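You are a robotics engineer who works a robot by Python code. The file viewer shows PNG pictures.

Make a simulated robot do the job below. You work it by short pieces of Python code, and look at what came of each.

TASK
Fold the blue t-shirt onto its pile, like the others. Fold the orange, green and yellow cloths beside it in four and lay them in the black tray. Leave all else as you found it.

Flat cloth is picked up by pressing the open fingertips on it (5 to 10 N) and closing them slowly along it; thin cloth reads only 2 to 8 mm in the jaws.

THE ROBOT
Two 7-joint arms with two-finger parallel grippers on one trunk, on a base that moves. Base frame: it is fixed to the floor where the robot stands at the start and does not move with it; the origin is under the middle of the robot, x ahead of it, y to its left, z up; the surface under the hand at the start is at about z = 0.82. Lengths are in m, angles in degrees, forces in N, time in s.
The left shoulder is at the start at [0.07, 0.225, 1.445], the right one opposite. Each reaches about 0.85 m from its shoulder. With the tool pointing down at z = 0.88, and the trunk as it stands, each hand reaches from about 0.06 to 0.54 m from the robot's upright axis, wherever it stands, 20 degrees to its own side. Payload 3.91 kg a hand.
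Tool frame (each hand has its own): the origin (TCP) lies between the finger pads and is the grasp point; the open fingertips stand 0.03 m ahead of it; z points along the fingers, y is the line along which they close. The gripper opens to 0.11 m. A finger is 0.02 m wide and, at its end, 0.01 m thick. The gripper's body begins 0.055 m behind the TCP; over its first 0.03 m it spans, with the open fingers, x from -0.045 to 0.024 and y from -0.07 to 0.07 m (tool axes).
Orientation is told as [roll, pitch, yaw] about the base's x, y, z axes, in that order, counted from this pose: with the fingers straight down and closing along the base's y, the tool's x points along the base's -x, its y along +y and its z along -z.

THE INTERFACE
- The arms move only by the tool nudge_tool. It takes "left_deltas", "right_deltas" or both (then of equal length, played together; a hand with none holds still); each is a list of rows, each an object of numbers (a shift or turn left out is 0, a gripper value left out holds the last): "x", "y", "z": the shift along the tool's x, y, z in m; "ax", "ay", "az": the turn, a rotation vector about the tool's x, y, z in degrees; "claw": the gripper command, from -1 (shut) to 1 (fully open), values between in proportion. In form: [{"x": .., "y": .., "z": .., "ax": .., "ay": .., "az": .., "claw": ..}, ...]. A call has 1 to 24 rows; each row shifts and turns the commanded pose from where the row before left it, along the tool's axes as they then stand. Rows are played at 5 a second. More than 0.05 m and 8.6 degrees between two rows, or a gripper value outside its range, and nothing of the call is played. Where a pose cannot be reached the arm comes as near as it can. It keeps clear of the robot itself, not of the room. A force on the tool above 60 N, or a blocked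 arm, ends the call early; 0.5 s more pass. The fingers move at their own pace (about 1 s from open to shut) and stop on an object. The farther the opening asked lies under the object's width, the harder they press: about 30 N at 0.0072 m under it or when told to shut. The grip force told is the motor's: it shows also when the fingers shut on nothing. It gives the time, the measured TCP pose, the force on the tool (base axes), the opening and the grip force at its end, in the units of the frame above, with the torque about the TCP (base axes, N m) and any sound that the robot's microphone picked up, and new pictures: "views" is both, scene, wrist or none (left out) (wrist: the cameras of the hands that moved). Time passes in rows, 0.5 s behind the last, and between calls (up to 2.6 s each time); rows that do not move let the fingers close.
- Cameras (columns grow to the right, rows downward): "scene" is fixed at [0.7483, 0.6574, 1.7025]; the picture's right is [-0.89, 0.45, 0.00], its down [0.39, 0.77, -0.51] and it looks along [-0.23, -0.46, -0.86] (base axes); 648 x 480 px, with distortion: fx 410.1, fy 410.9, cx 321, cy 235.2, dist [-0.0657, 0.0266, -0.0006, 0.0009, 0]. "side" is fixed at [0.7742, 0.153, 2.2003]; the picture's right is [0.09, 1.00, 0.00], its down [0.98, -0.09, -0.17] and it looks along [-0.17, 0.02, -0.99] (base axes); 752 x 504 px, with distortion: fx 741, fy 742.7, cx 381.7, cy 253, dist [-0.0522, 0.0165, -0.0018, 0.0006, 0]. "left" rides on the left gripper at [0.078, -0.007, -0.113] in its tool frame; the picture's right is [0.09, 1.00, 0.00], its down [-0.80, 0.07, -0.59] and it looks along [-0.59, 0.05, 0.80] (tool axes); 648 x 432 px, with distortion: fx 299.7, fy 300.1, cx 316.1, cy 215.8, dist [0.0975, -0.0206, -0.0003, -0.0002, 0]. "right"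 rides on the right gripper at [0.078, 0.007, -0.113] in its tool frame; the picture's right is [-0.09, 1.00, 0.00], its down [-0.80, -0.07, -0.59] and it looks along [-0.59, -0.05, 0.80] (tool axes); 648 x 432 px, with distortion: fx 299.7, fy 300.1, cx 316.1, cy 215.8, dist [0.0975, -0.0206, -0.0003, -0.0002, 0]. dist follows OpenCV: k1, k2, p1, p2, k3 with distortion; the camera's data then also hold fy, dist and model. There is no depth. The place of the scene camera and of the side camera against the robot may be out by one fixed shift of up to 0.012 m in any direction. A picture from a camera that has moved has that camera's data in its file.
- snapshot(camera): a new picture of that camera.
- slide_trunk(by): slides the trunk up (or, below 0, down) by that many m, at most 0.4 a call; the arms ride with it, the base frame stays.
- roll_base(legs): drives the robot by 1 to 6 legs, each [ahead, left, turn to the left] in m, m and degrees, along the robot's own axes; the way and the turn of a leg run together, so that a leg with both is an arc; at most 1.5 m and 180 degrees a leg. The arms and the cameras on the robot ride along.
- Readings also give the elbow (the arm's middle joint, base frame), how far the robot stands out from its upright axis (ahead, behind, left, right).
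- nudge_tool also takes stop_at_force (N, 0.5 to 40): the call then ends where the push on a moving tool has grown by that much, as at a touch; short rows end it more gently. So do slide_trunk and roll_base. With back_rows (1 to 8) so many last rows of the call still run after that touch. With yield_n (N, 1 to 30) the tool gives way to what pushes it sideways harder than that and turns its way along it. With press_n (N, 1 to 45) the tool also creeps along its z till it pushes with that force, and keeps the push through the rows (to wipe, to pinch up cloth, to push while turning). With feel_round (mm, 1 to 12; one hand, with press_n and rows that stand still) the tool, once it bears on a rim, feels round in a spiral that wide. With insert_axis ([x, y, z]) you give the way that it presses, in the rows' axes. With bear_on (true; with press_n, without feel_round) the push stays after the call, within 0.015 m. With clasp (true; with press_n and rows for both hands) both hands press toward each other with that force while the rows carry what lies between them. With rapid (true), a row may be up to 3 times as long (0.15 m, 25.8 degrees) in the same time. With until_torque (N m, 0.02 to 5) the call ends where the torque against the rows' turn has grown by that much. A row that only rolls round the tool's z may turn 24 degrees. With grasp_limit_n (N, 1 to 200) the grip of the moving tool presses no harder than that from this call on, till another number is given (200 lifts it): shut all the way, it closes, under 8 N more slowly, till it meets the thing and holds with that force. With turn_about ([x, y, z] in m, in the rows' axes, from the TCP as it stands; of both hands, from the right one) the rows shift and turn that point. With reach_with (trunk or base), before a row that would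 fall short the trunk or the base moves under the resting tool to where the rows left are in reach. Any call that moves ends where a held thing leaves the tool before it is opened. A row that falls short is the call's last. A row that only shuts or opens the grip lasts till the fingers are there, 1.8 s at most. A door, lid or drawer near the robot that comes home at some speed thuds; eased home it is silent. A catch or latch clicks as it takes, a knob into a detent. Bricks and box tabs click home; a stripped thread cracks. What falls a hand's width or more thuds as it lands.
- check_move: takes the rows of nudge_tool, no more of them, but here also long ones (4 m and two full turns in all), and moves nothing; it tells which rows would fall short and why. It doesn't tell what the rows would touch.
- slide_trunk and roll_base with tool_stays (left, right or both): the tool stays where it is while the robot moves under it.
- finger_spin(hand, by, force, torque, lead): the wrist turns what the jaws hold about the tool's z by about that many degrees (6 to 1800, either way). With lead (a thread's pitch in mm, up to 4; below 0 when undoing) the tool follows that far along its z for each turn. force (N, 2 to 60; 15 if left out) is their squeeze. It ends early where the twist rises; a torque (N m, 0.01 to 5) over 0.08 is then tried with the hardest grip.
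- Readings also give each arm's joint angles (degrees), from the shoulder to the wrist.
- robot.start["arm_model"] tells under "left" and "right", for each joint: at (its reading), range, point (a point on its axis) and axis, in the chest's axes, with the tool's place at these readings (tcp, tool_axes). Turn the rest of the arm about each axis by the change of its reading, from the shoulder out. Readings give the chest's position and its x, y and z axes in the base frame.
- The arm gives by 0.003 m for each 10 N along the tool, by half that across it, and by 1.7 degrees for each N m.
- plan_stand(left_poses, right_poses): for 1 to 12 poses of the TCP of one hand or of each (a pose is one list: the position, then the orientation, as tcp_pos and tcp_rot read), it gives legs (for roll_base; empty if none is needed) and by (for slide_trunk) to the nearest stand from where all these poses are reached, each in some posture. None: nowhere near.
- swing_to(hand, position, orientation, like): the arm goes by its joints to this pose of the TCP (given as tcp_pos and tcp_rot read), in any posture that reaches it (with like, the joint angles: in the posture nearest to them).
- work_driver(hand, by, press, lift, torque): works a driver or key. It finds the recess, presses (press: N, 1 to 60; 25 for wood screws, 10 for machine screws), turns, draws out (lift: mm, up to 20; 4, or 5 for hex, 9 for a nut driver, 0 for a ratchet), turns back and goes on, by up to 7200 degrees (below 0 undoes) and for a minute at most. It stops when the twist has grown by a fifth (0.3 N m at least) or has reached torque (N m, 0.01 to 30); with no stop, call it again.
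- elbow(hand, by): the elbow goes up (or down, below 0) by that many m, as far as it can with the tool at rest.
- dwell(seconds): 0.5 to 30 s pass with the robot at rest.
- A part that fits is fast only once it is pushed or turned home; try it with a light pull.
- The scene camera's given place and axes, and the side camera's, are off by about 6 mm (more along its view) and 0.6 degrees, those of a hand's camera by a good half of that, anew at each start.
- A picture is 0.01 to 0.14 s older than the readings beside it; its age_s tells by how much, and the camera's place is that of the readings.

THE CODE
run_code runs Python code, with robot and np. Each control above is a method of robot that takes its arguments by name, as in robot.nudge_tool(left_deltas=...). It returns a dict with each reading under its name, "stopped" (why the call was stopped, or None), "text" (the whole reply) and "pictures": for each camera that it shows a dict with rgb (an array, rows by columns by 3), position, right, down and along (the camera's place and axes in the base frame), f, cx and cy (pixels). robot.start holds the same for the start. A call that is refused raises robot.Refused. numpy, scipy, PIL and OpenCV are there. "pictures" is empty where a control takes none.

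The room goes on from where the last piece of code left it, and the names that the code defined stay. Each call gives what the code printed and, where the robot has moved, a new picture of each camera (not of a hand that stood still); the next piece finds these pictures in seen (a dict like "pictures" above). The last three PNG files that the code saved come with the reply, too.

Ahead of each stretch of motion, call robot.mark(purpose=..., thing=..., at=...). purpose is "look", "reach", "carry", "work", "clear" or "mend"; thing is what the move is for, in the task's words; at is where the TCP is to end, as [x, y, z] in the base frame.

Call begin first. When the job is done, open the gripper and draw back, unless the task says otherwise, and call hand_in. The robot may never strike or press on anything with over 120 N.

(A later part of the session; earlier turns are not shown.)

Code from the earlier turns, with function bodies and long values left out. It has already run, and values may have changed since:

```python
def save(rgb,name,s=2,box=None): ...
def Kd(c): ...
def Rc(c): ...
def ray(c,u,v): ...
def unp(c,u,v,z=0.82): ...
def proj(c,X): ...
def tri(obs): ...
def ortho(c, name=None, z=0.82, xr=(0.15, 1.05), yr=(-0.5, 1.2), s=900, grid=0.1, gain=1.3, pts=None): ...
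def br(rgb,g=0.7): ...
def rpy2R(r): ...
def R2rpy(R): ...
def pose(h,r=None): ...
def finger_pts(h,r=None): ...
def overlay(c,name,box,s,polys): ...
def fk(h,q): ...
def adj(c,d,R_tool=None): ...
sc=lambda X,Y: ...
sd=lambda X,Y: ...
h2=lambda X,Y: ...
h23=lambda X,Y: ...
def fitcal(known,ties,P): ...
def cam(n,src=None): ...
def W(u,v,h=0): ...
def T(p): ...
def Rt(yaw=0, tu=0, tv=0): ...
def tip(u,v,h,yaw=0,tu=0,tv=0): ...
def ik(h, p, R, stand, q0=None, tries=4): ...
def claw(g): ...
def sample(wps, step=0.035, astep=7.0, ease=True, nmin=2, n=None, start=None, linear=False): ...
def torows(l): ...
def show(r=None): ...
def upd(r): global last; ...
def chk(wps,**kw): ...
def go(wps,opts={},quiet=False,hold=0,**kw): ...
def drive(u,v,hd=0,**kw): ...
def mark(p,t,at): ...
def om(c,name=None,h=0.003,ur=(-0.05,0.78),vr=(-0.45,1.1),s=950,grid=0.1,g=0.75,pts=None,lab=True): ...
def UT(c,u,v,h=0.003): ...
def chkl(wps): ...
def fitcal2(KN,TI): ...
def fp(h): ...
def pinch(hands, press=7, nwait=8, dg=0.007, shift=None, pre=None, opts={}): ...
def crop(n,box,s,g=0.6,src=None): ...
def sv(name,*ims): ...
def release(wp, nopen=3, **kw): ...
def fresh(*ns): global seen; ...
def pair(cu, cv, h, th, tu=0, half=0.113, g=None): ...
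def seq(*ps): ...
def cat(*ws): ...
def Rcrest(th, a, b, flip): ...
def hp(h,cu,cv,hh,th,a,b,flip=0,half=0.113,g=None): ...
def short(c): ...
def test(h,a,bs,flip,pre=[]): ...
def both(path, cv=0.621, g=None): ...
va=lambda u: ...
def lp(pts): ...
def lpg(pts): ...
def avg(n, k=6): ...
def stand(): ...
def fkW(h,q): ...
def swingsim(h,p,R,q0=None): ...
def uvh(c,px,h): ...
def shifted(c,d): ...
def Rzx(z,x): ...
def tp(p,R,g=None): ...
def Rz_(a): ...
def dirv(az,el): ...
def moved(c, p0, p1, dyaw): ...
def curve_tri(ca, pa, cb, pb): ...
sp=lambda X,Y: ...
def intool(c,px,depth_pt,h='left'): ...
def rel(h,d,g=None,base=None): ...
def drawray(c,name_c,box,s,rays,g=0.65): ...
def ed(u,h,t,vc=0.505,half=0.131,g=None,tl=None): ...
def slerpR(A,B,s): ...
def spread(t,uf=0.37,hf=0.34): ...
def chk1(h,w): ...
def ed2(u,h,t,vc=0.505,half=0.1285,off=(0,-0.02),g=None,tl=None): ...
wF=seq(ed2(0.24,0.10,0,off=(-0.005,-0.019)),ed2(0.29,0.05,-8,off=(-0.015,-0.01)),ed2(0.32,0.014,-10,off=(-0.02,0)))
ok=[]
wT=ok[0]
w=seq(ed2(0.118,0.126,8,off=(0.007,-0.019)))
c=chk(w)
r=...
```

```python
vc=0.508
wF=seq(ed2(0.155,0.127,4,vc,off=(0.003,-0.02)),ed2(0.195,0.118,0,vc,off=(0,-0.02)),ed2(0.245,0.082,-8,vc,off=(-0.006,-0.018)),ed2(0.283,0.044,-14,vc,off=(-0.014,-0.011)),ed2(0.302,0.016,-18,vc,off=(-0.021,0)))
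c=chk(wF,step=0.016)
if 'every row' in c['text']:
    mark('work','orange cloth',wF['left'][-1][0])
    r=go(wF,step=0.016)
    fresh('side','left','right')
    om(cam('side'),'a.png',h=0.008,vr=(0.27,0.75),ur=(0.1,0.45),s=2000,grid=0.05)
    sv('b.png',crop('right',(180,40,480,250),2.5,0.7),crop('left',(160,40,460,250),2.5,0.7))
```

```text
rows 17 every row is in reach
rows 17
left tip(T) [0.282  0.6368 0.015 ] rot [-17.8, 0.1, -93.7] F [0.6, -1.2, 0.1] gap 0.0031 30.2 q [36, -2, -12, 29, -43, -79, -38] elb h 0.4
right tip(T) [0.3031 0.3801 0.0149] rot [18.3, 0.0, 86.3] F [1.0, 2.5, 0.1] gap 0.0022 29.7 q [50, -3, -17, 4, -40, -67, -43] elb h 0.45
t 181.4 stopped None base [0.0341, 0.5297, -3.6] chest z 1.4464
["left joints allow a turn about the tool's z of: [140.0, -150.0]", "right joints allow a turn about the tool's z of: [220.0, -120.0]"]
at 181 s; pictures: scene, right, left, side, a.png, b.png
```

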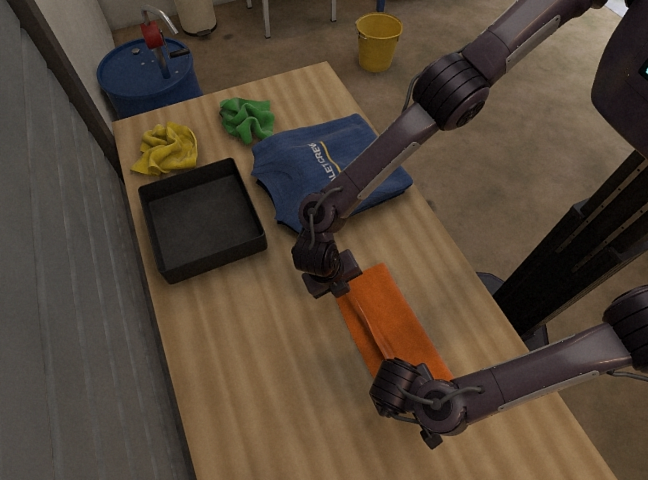

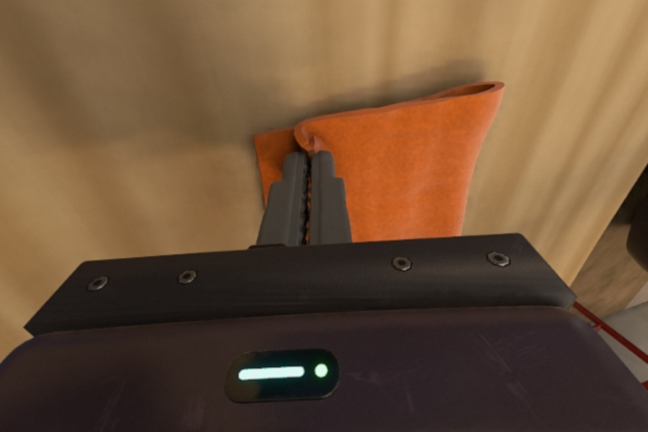

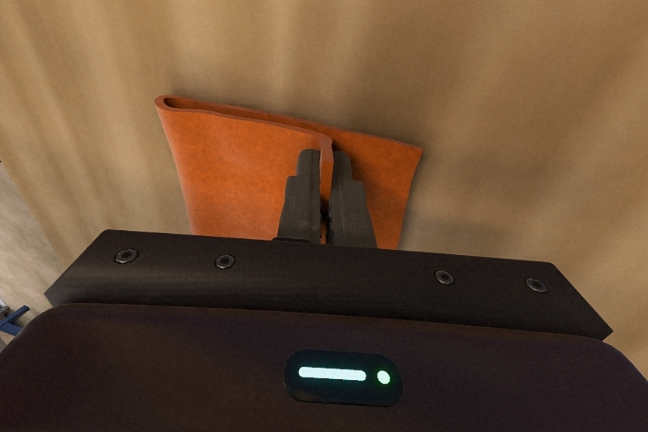

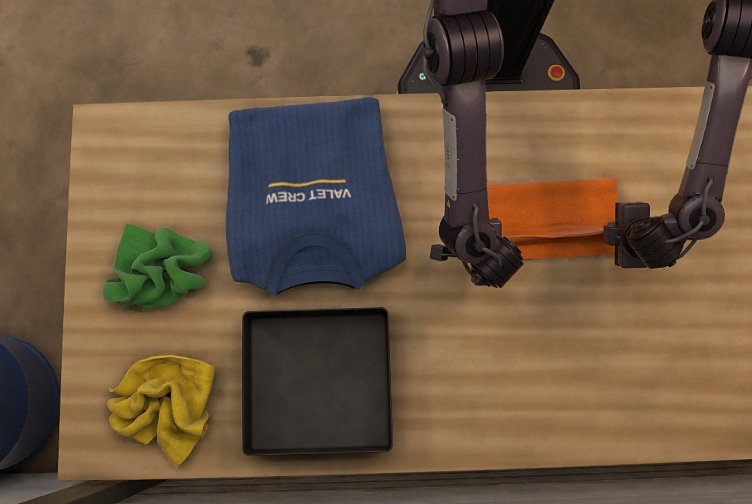

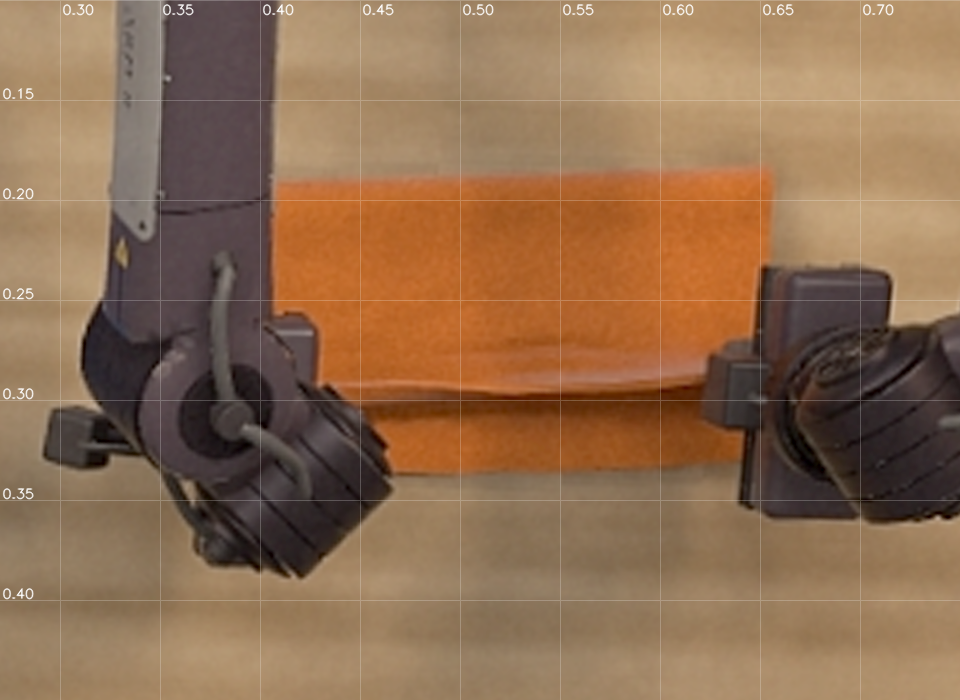

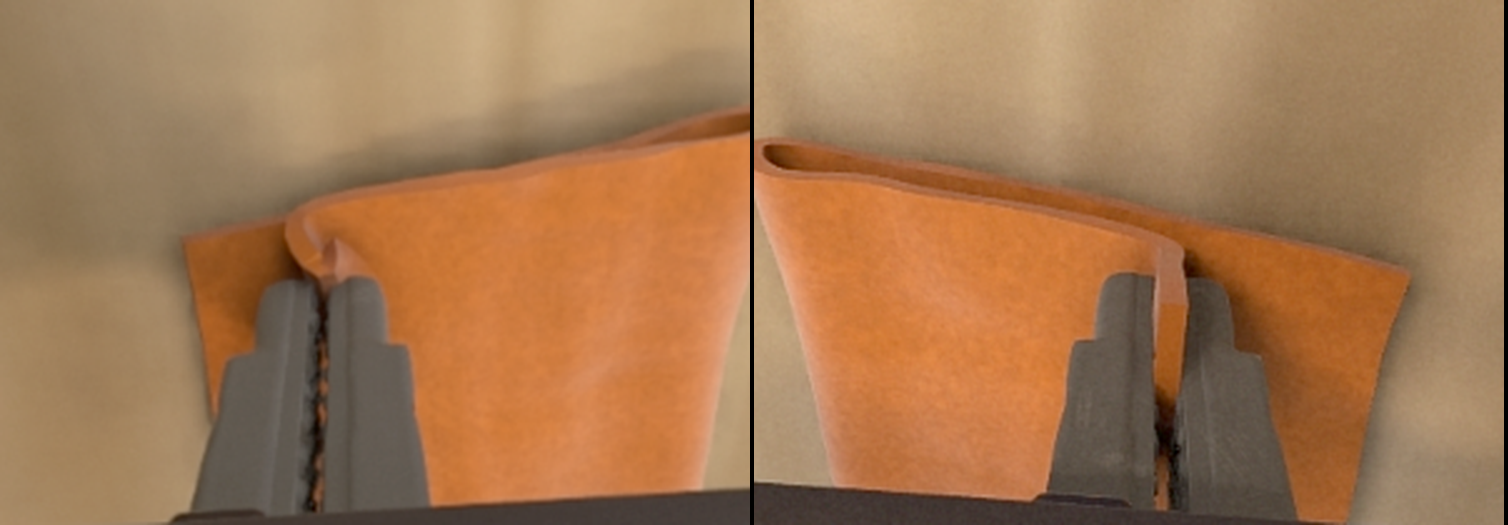

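```python
vL,vR=0.6365,0.380
wp={'left':[(*tip(0.298,vL,0.016,-90,-10),0.03),(*tip(0.325,vL,0.016,-90,-3),0.035),(*tip(0.345,vL,0.03,-90,0),0.04),(*tip(0.32,vL-0.01,0.085,-80,0),0.05)],
    'right':[(*tip(0.315,vR,0.016,90,-10),0.03),(*tip(0.335,vR,0.015,90,-3),0.035),(*tip(0.35,vR,0.03,90,0),0.04),(*tip(0.32,vR-0.03,0.095,80,0),0.045)]}
c=chkl(wp)
if 'every row' in c['text']:
    mark('clear','orange cloth',wp['left'][-1][0])
    r=release(wp,nopen=2,step=0.016)
    fresh('side','left','right')
    om(cam('side'),'a.png',h=0.008,vr=(0.27,0.75),ur=(0.1,0.45),s=2000,grid=0.05)
    sv('b.png',crop('right',(180,0,480,250),2.5,0.7),crop('left',(160,0,460,250),2.5,0.7))
```

```text
every row is in reach
left tip(T) [0.3195 0.6269 0.0855] rot [0.0, -0.2, -83.8] F [0.2, -0.1, 0.0] gap 0.0493 0.0 q [22, 0, -12, 65, -46, -84, -23] elb h 0.35
right tip(T) [0.3193 0.3482 0.0951] rot [-0.2, -0.3, 76.4] F [0.5, 1.9, -1.3] gap 0.0442 0.0 q [30, 13, -19, 60, -78, -70, 8] elb h 0.38
t 184.4 stopped None base [0.0341, 0.5297, -3.6] chest z 1.446
at 184 s; pictures: scene, right, left, side, a.png, b.png
```

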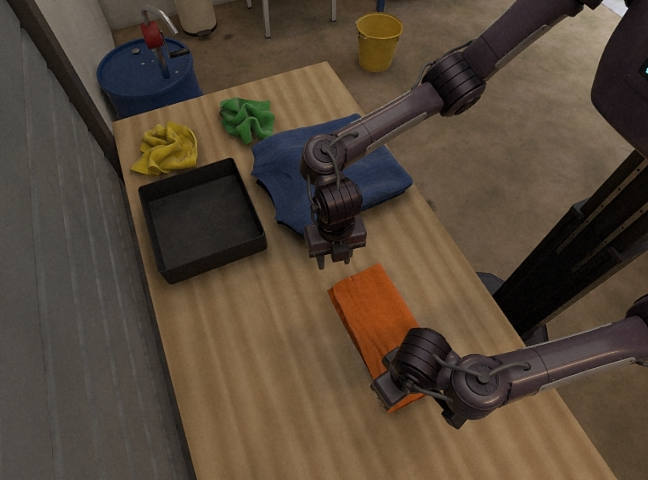

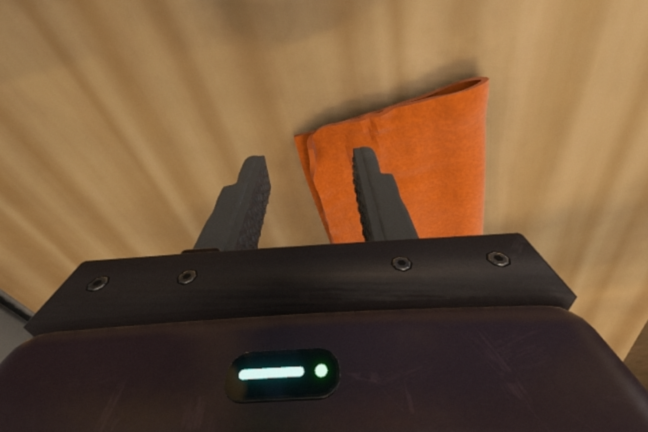

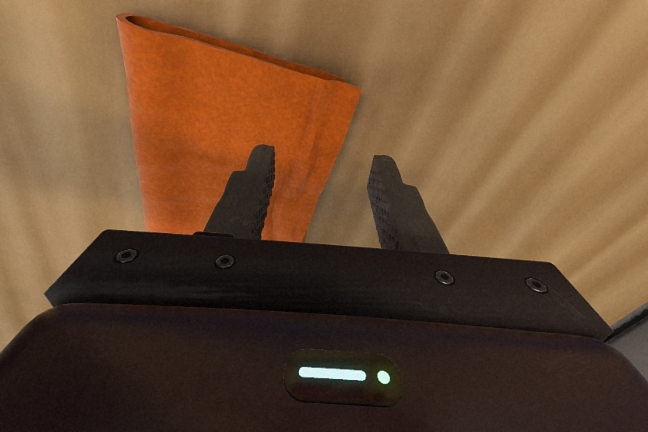

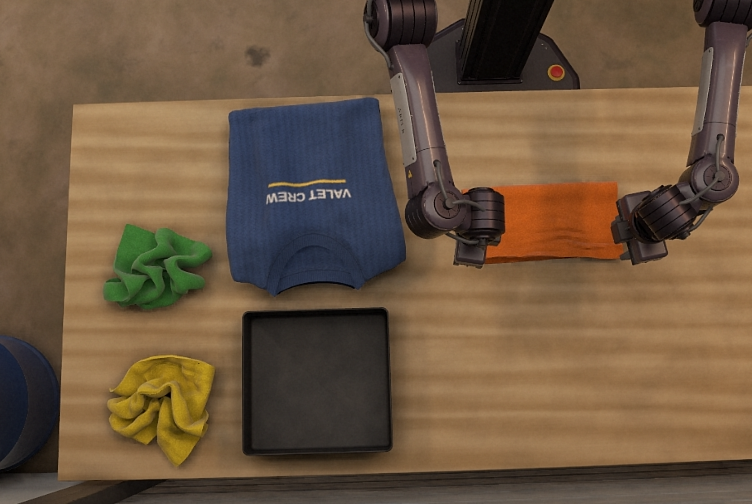

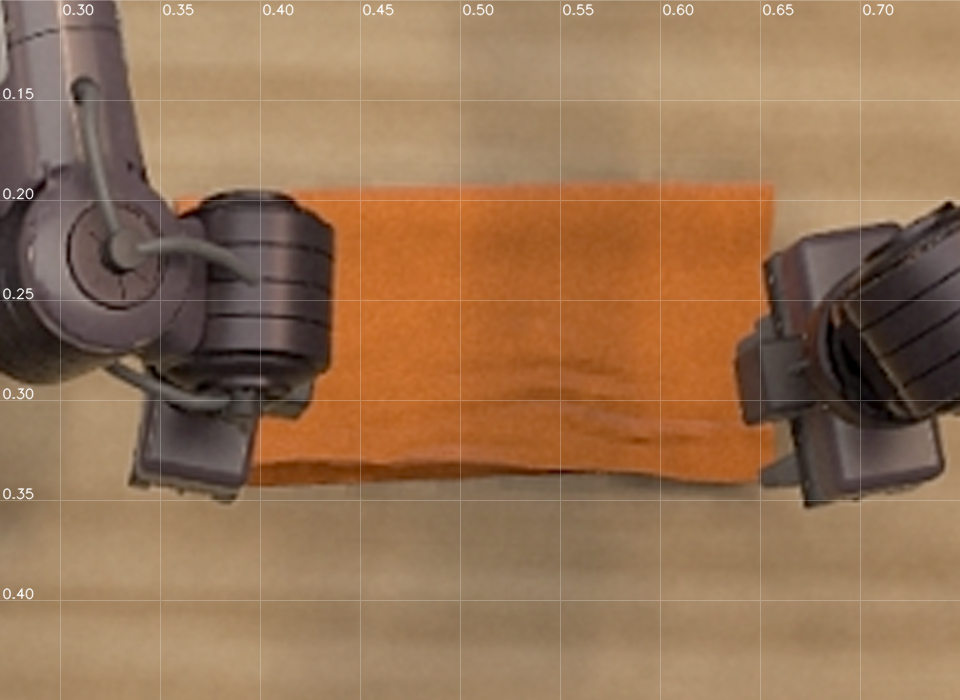

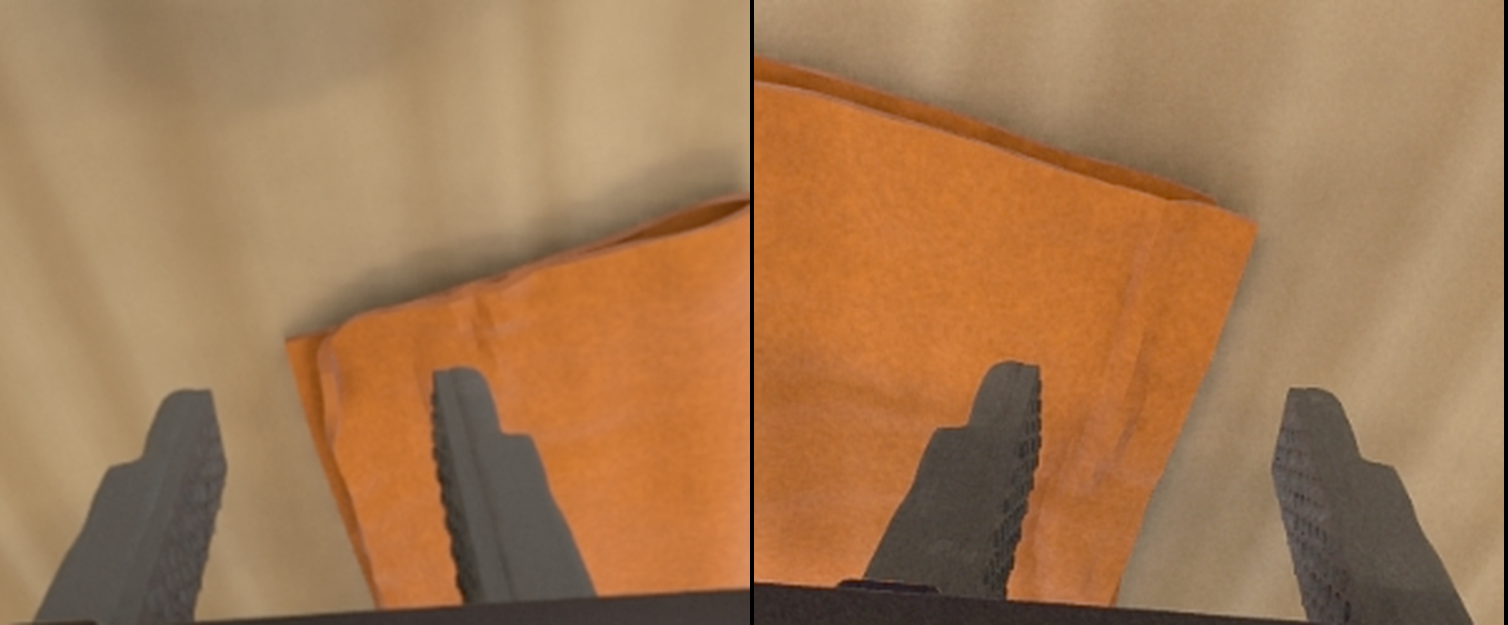

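```python
wp={'left':[(*tip(0.29,0.545,0.06,-25),0.052),(*tip(0.276,0.509,0.018,0),0.052)],
    'right':[(*tip(0.22,0.28,0.14,40),0.04),(*tip(0.15,0.25,0.15,10),0.04)]}
c=chk(wp)
if 'every row' in c['text']:
    mark('reach','orange cloth',wp['left'][-1][0])
    r=go(wp)
    fresh('left','side');a=crop('left',(120,0,540,250),1.8,0.7);om(cam('side'),'b.png',h=0.008,vr=(0.27,0.75),ur=(0.1,0.45),s=2000,grid=0.05)
    r=pinch(['left'],press=8,nwait=6,pre={'left':[0,0,-0.009]})
    fresh('left');sv('a.png',a,crop('left',(120,0,540,250),1.8,0.7))
```

```text
rows 14 every row is in reach
rows 14
left tip(T) [0.2768 0.5086 0.0176] rot [0.0, 0.2, -3.3] F [0.2, 0.6, 0.3] gap 0.0521 0.1 q [21, -8, -31, 52, -16, -74, 47] elb h 0.36
right tip(T) [0.149  0.2509 0.151 ] rot [-0.2, -0.1, 6.5] F [1.0, 1.0, -1.3] gap 0.0412 0.1 q [-18, 7, -3, 117, 32, -100, -37] elb h 0.34
t 190.1 stopped None base [0.0341, 0.5297, -3.6] chest z 1.4463
["left joints allow a turn about the tool's z of: [340.0, 0.0]", "right joints allow a turn about the tool's z of: [0.0, -160.0]"]
left tip(T) [0.2782 0.5069 0.0062] rot [-0.2, -0.2, -3.5] F [0.5, 0.8, 8.5] gap 0.009 29.4 q [23, -8, -31, 48, -15, -70, 46] elb h 0.36
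right tip(T) [0.1485 0.2503 0.1514] rot [-0.2, -0.1, 6.6] F [0.8, 1.1, -0.8] gap 0.0412 0.0 q [-18, 7, -3, 117, 32, -100, -38] elb h 0.34
t 193.6 stopped None base [0.0341, 0.5297, -3.6] chest z 1.4463
["left joints allow a turn about the tool's z of: [330.0, 0.0]"]
at 194 s; pictures: scene, right, left, side, b.png, a.png
```

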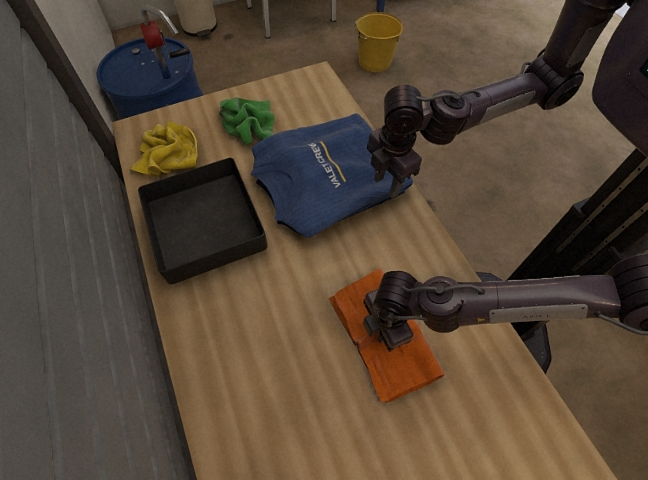

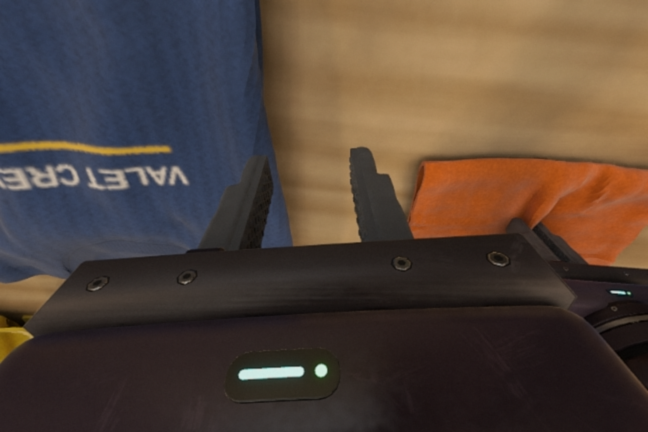

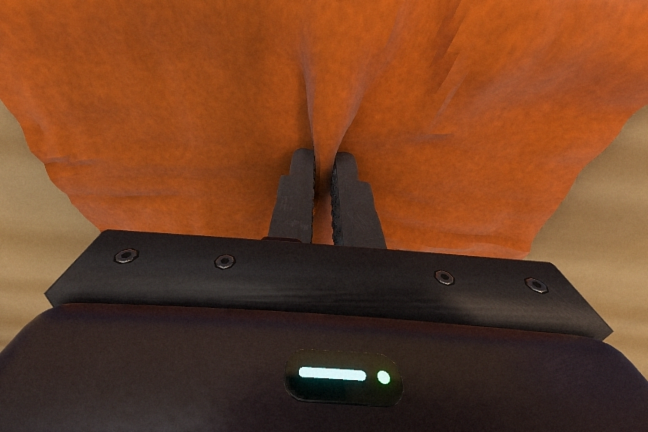

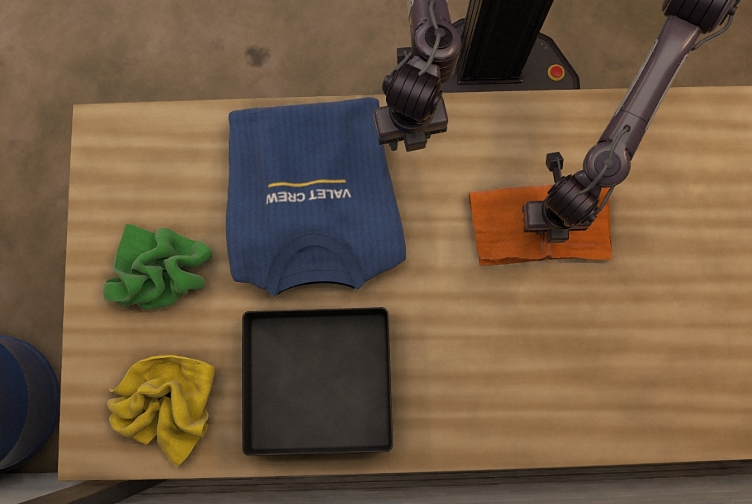

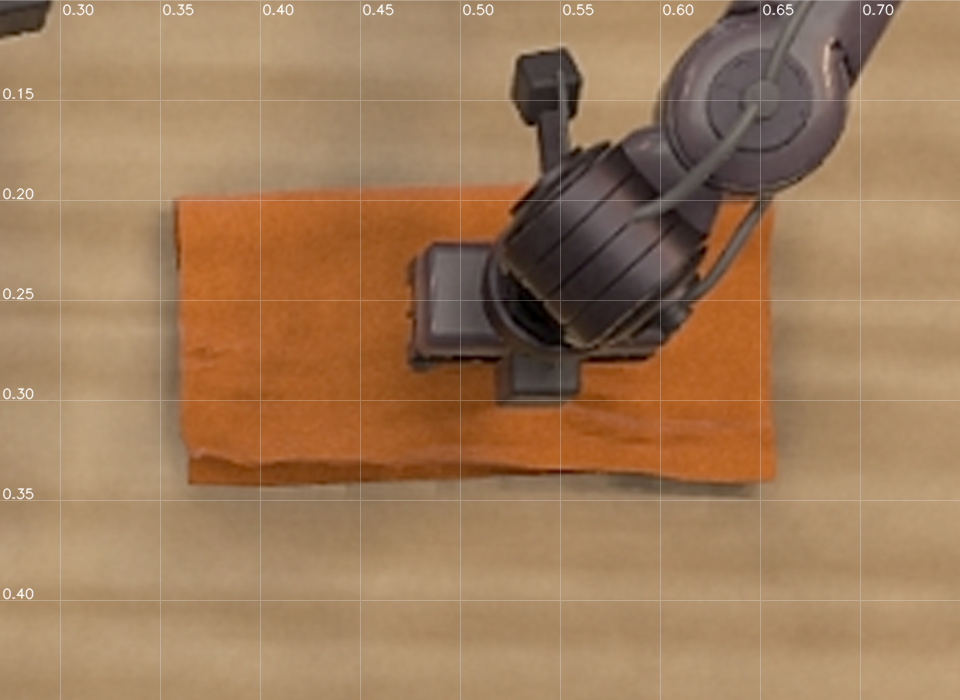

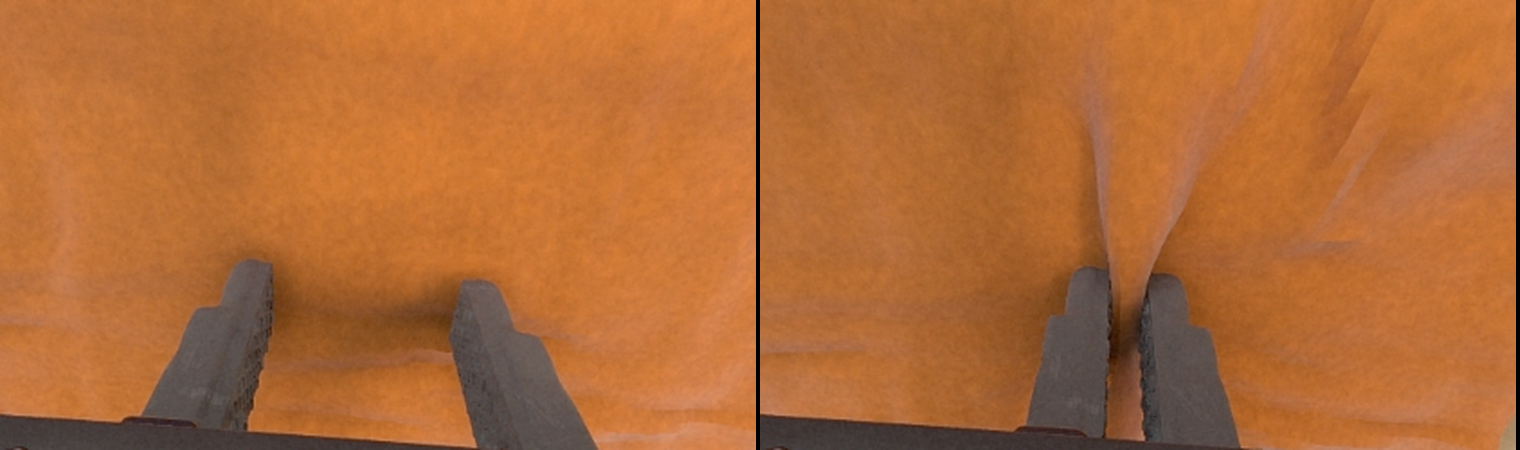

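```python
wp={'left':[tip(0.278,0.507,0.06,0),tip(0.28,0.51,0.145,-5),tip(0.31,0.55,0.20,-45,10),tip(0.36,0.59,0.225,-90,22)]}
c=chk(wp,step=0.02)
if 'every row' in c['text']:
    mark('carry','orange cloth',wp['left'][-1][0])
    r=go(wp,step=0.02)
    fresh('left','side','scene');sv('a.png',crop('left',(160,0,480,250),2.6,0.7),crop('scene',(260,300,460,480),3.5,0.7))
```

```text
rows 21 every row is in reach
rows 21
left tip(T) [0.3601 0.5909 0.2213] rot [21.4, 0.2, -93.6] F [-0.2, 1.3, -1.6] gap 0.0076 25.1 q [90, 21, -114, 89, -58, -20, 67] elb h 0.62
right tip(T) [0.1491 0.2507 0.1514] rot [-0.2, -0.1, 6.6] F [0.2, 1.0, -0.9] gap 0.0412 0.0 q [-18, 7, -3, 117, 32, -100, -38] elb h 0.34
t 200.6 stopped None base [0.0341, 0.5297, -3.6] chest z 1.4464
["left joints allow a turn about the tool's z of: [260.0, -300.0]"]
at 202 s; pictures: scene, left, side, a.png
```

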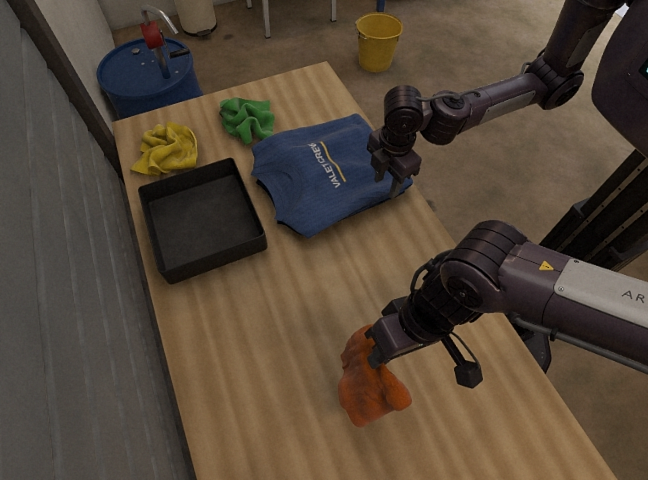

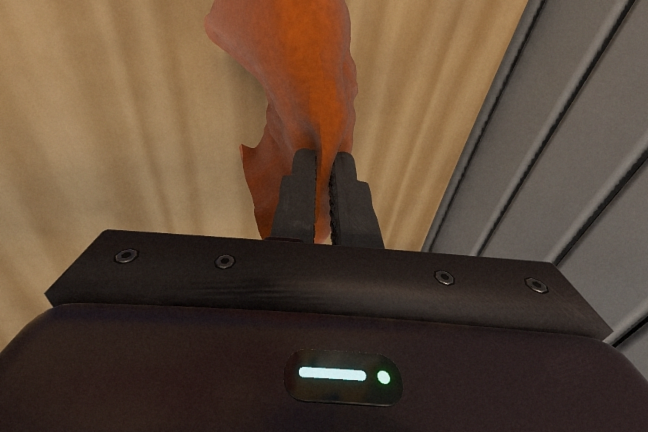

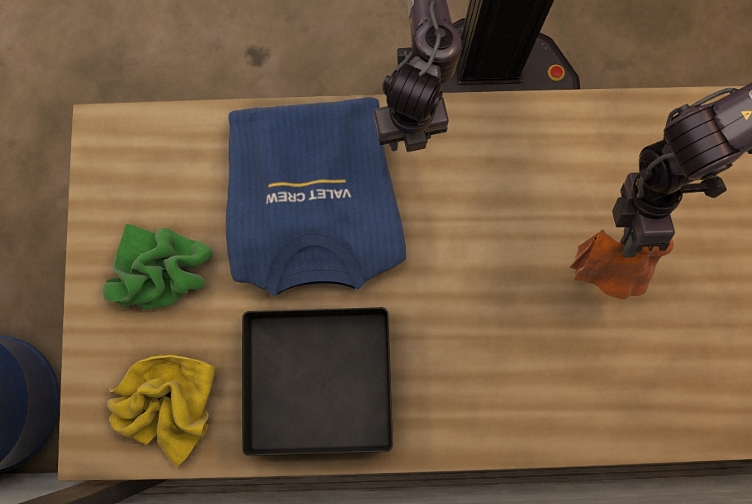

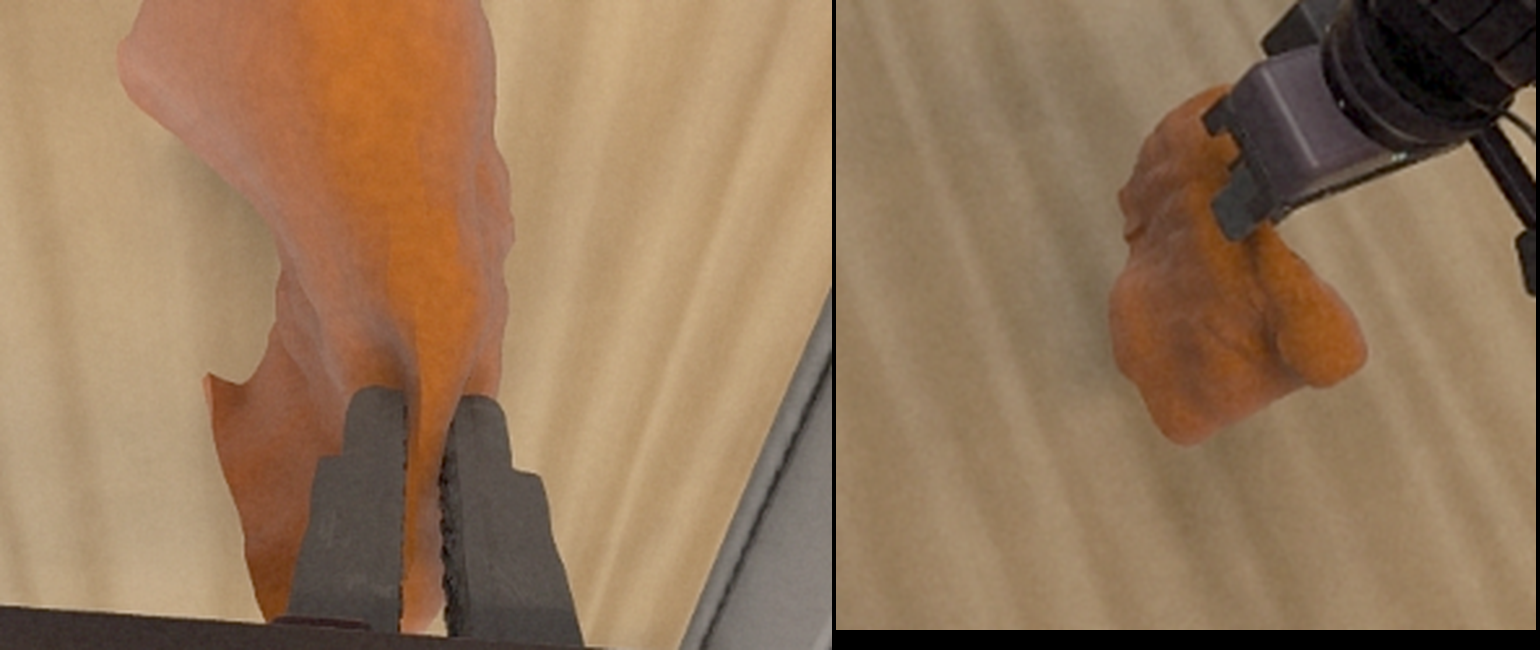

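```python
avg('side',4);avg('scene',4);fresh('right')
sv('a.png',crop('side',(555,200,695,315),6,0.7),crop('scene',(320,305,430,440),6,0.6))
sv('b.png',crop('right',(400,100,648,300),4,0.7))
```

```text
at 202 s; pictures: a.png, b.png
```

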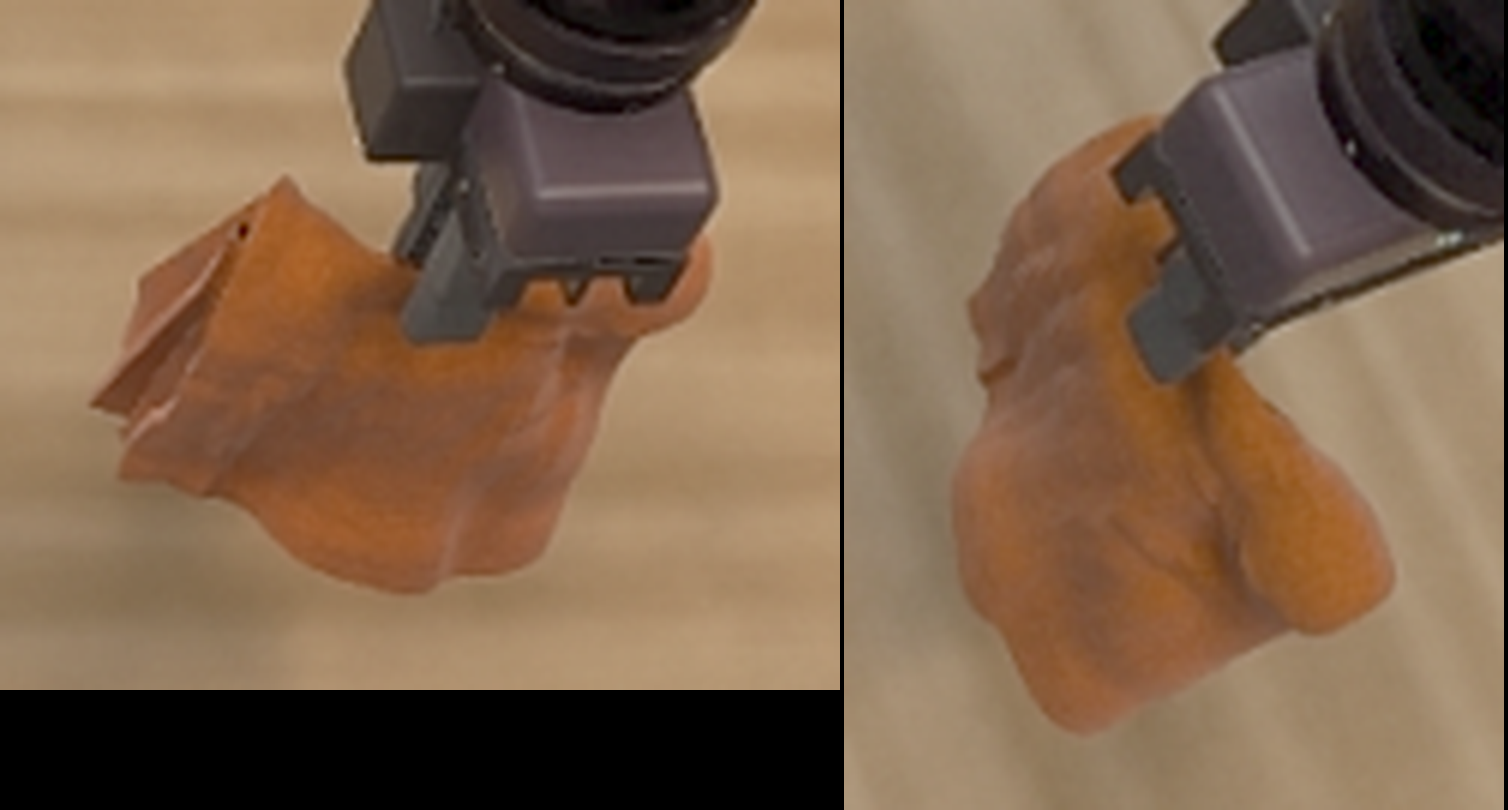

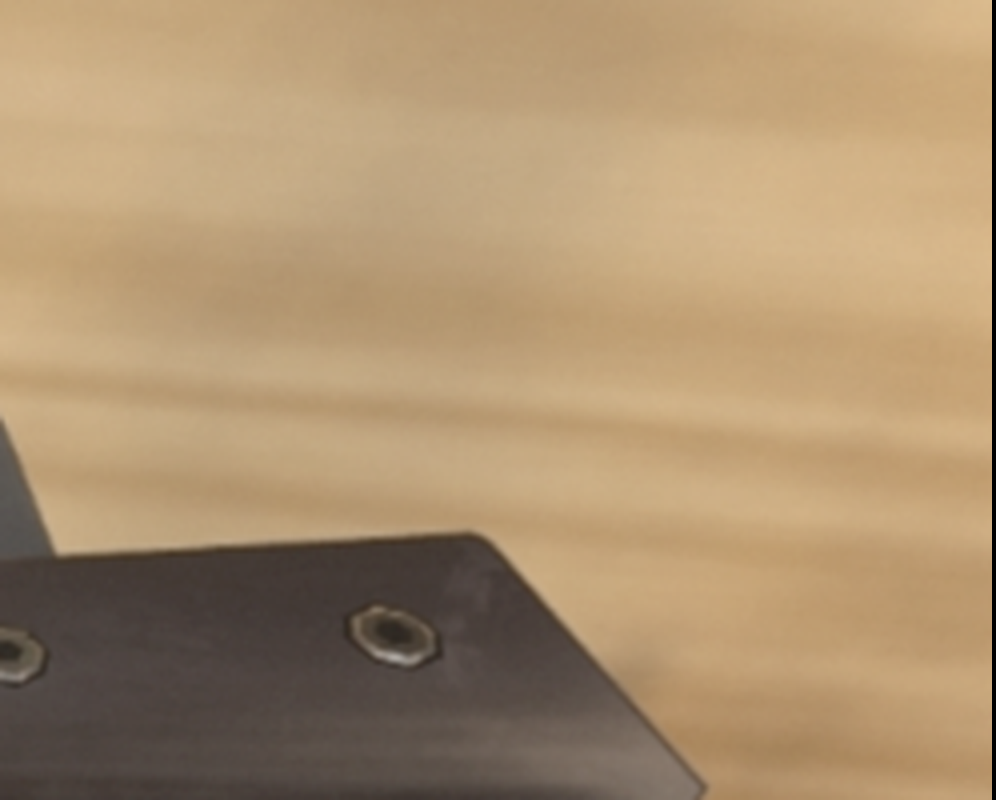

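```python
mark('carry','orange cloth',W(0.47,0.075,0.25))
r=drive(-0.09,0.01,0)
fresh('left','side','scene','right');sv('a.png',crop('left',(160,0,480,250),2.4,0.7),crop('right',(160,0,480,250),2.4,0.7))
```

```text
base T [-0.091  0.01   0.   ]
left tip(T) [0.4712 0.0771 0.2215] rot [21.4, 0.1, -93.7] F [-0.2, 1.5, -2.2] gap 0.0076 25.1 q [90, 21, -114, 89, -58, -20, 67] elb h 0.62
right tip(T) [ 0.2598 -0.2616  0.1512] rot [-0.2, 0.0, 5.9] F [0.4, 1.3, -1.1] gap 0.0412 0.1 q [-18, 7, -3, 117, 33, -100, -37] elb h 0.34
t 205.6 stopped None base [0.1138, 0.0153, -3.7] chest z 1.4464
at 207 s; pictures: scene, right, left, side, a.png
```

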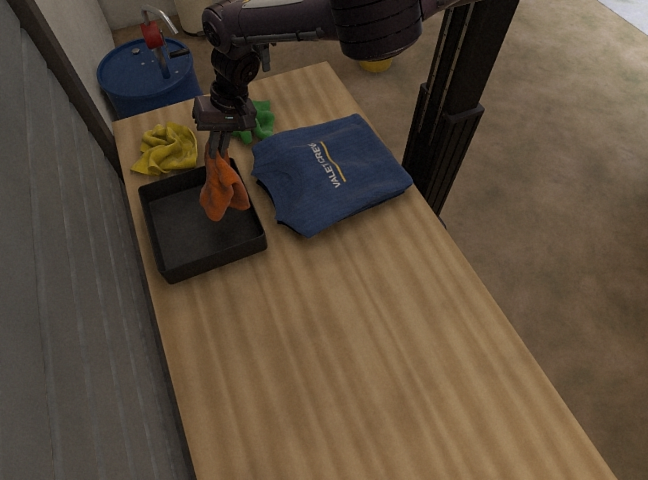

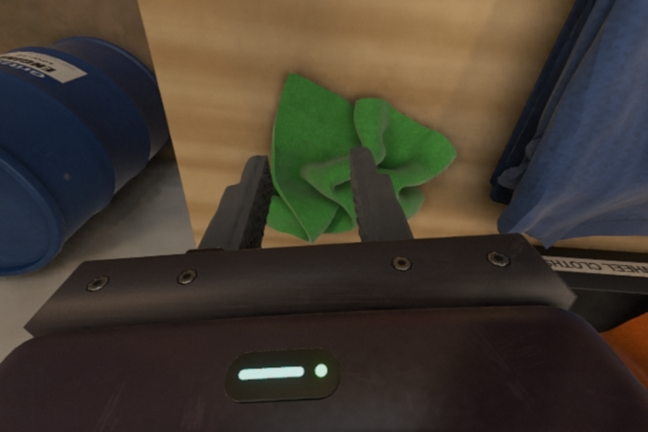

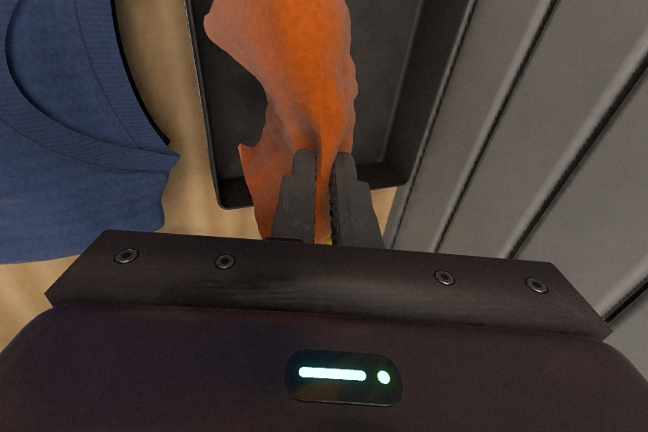

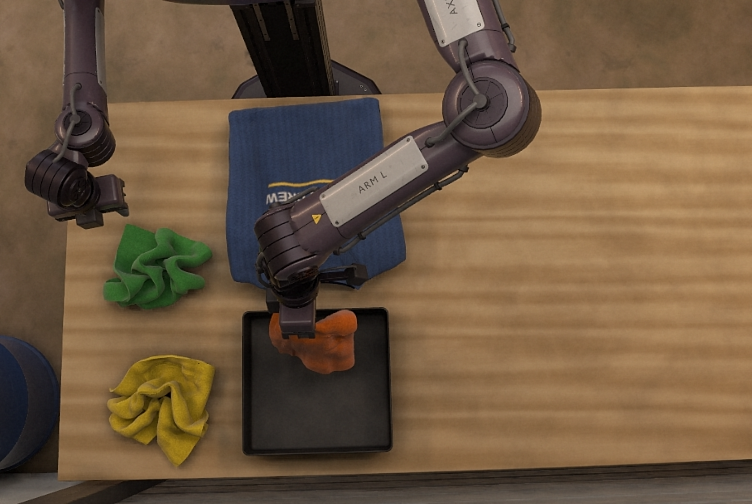

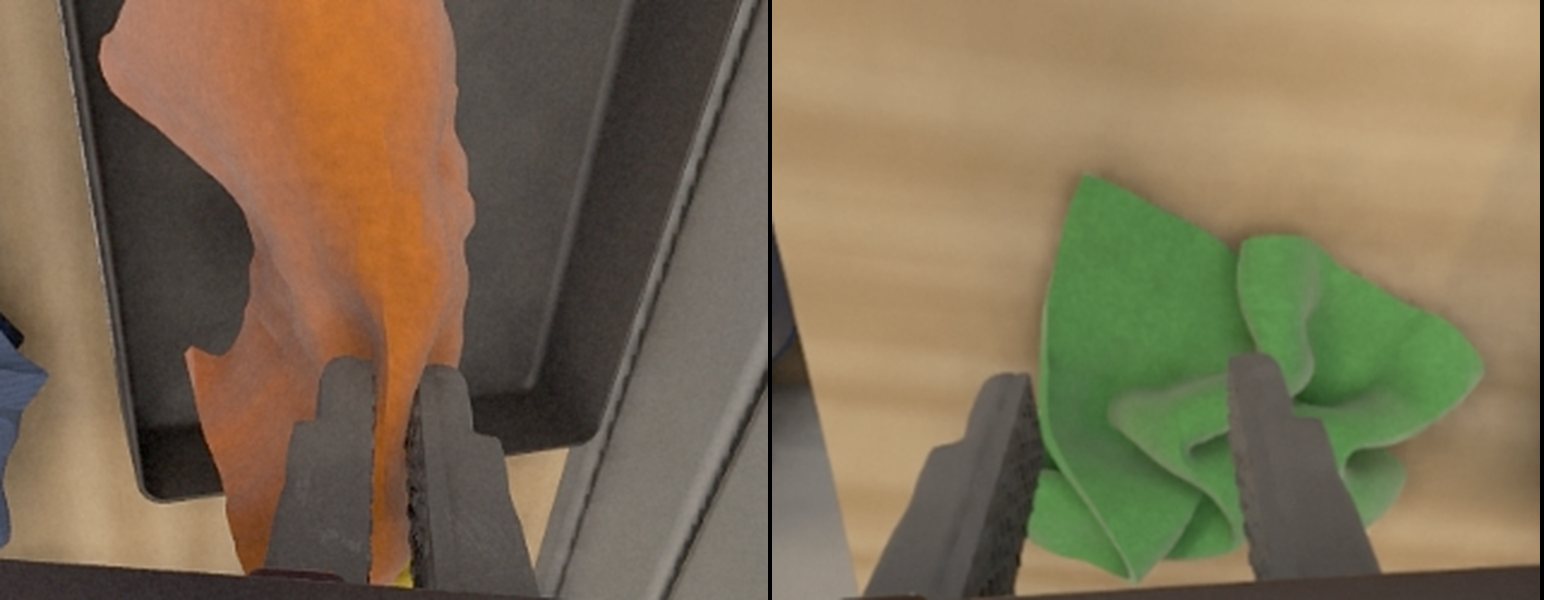

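```python
vt=0.068
wA={'left':[tip(0.56,0.072,0.205,-90,24),tip(0.615,vt,0.175,-90,26),tip(0.612,vt,0.14,-90,26)]}
wB={'left':[tip(0.582,vt,0.113,-90,25),tip(0.54,vt,0.076,-90,24),tip(0.503,vt,0.04,-90,23),tip(0.483,vt,0.02,-90,23)]}
w=cat(wA,wB);c=chk(w,step=0.017)
if 'every row' in c['text']:
    mark('carry','orange cloth',w['left'][-1][0])
    r=go(w,step=0.017)
    fresh('left','side','scene');sv('a.png',crop('left',(130,0,520,250),2.2,0.7),crop('scene',(130,140,280,290),4.5,0.7))
    om(cam('side'),'b.png',h=0.015,vr=(-0.1,0.25),ur=(0.38,0.72),s=2200,grid=0.05)
```

```text
rows 23 every row is in reach
rows 23
left tip(T) [0.4832 0.0679 0.0218] rot [23.2, -0.1, -93.5] F [0.7, 1.5, 1.0] gap 0.0076 25.4 q [65, 6, -122, 53, -33, -20, 51] elb h 0.49
right tip(T) [ 0.2597 -0.2614  0.1513] rot [-0.2, 0.0, 5.9] F [0.2, 0.9, -0.8] gap 0.0412 0.1 q [-18, 7, -3, 117, 33, -100, -37] elb h 0.34
t 211.9 stopped None base [0.1138, 0.0153, -3.7] chest z 1.4473
["left joints allow a turn about the tool's z of: [240.0, -250.0]"]
at 212 s; pictures: scene, left, side, a.png, b.png
```

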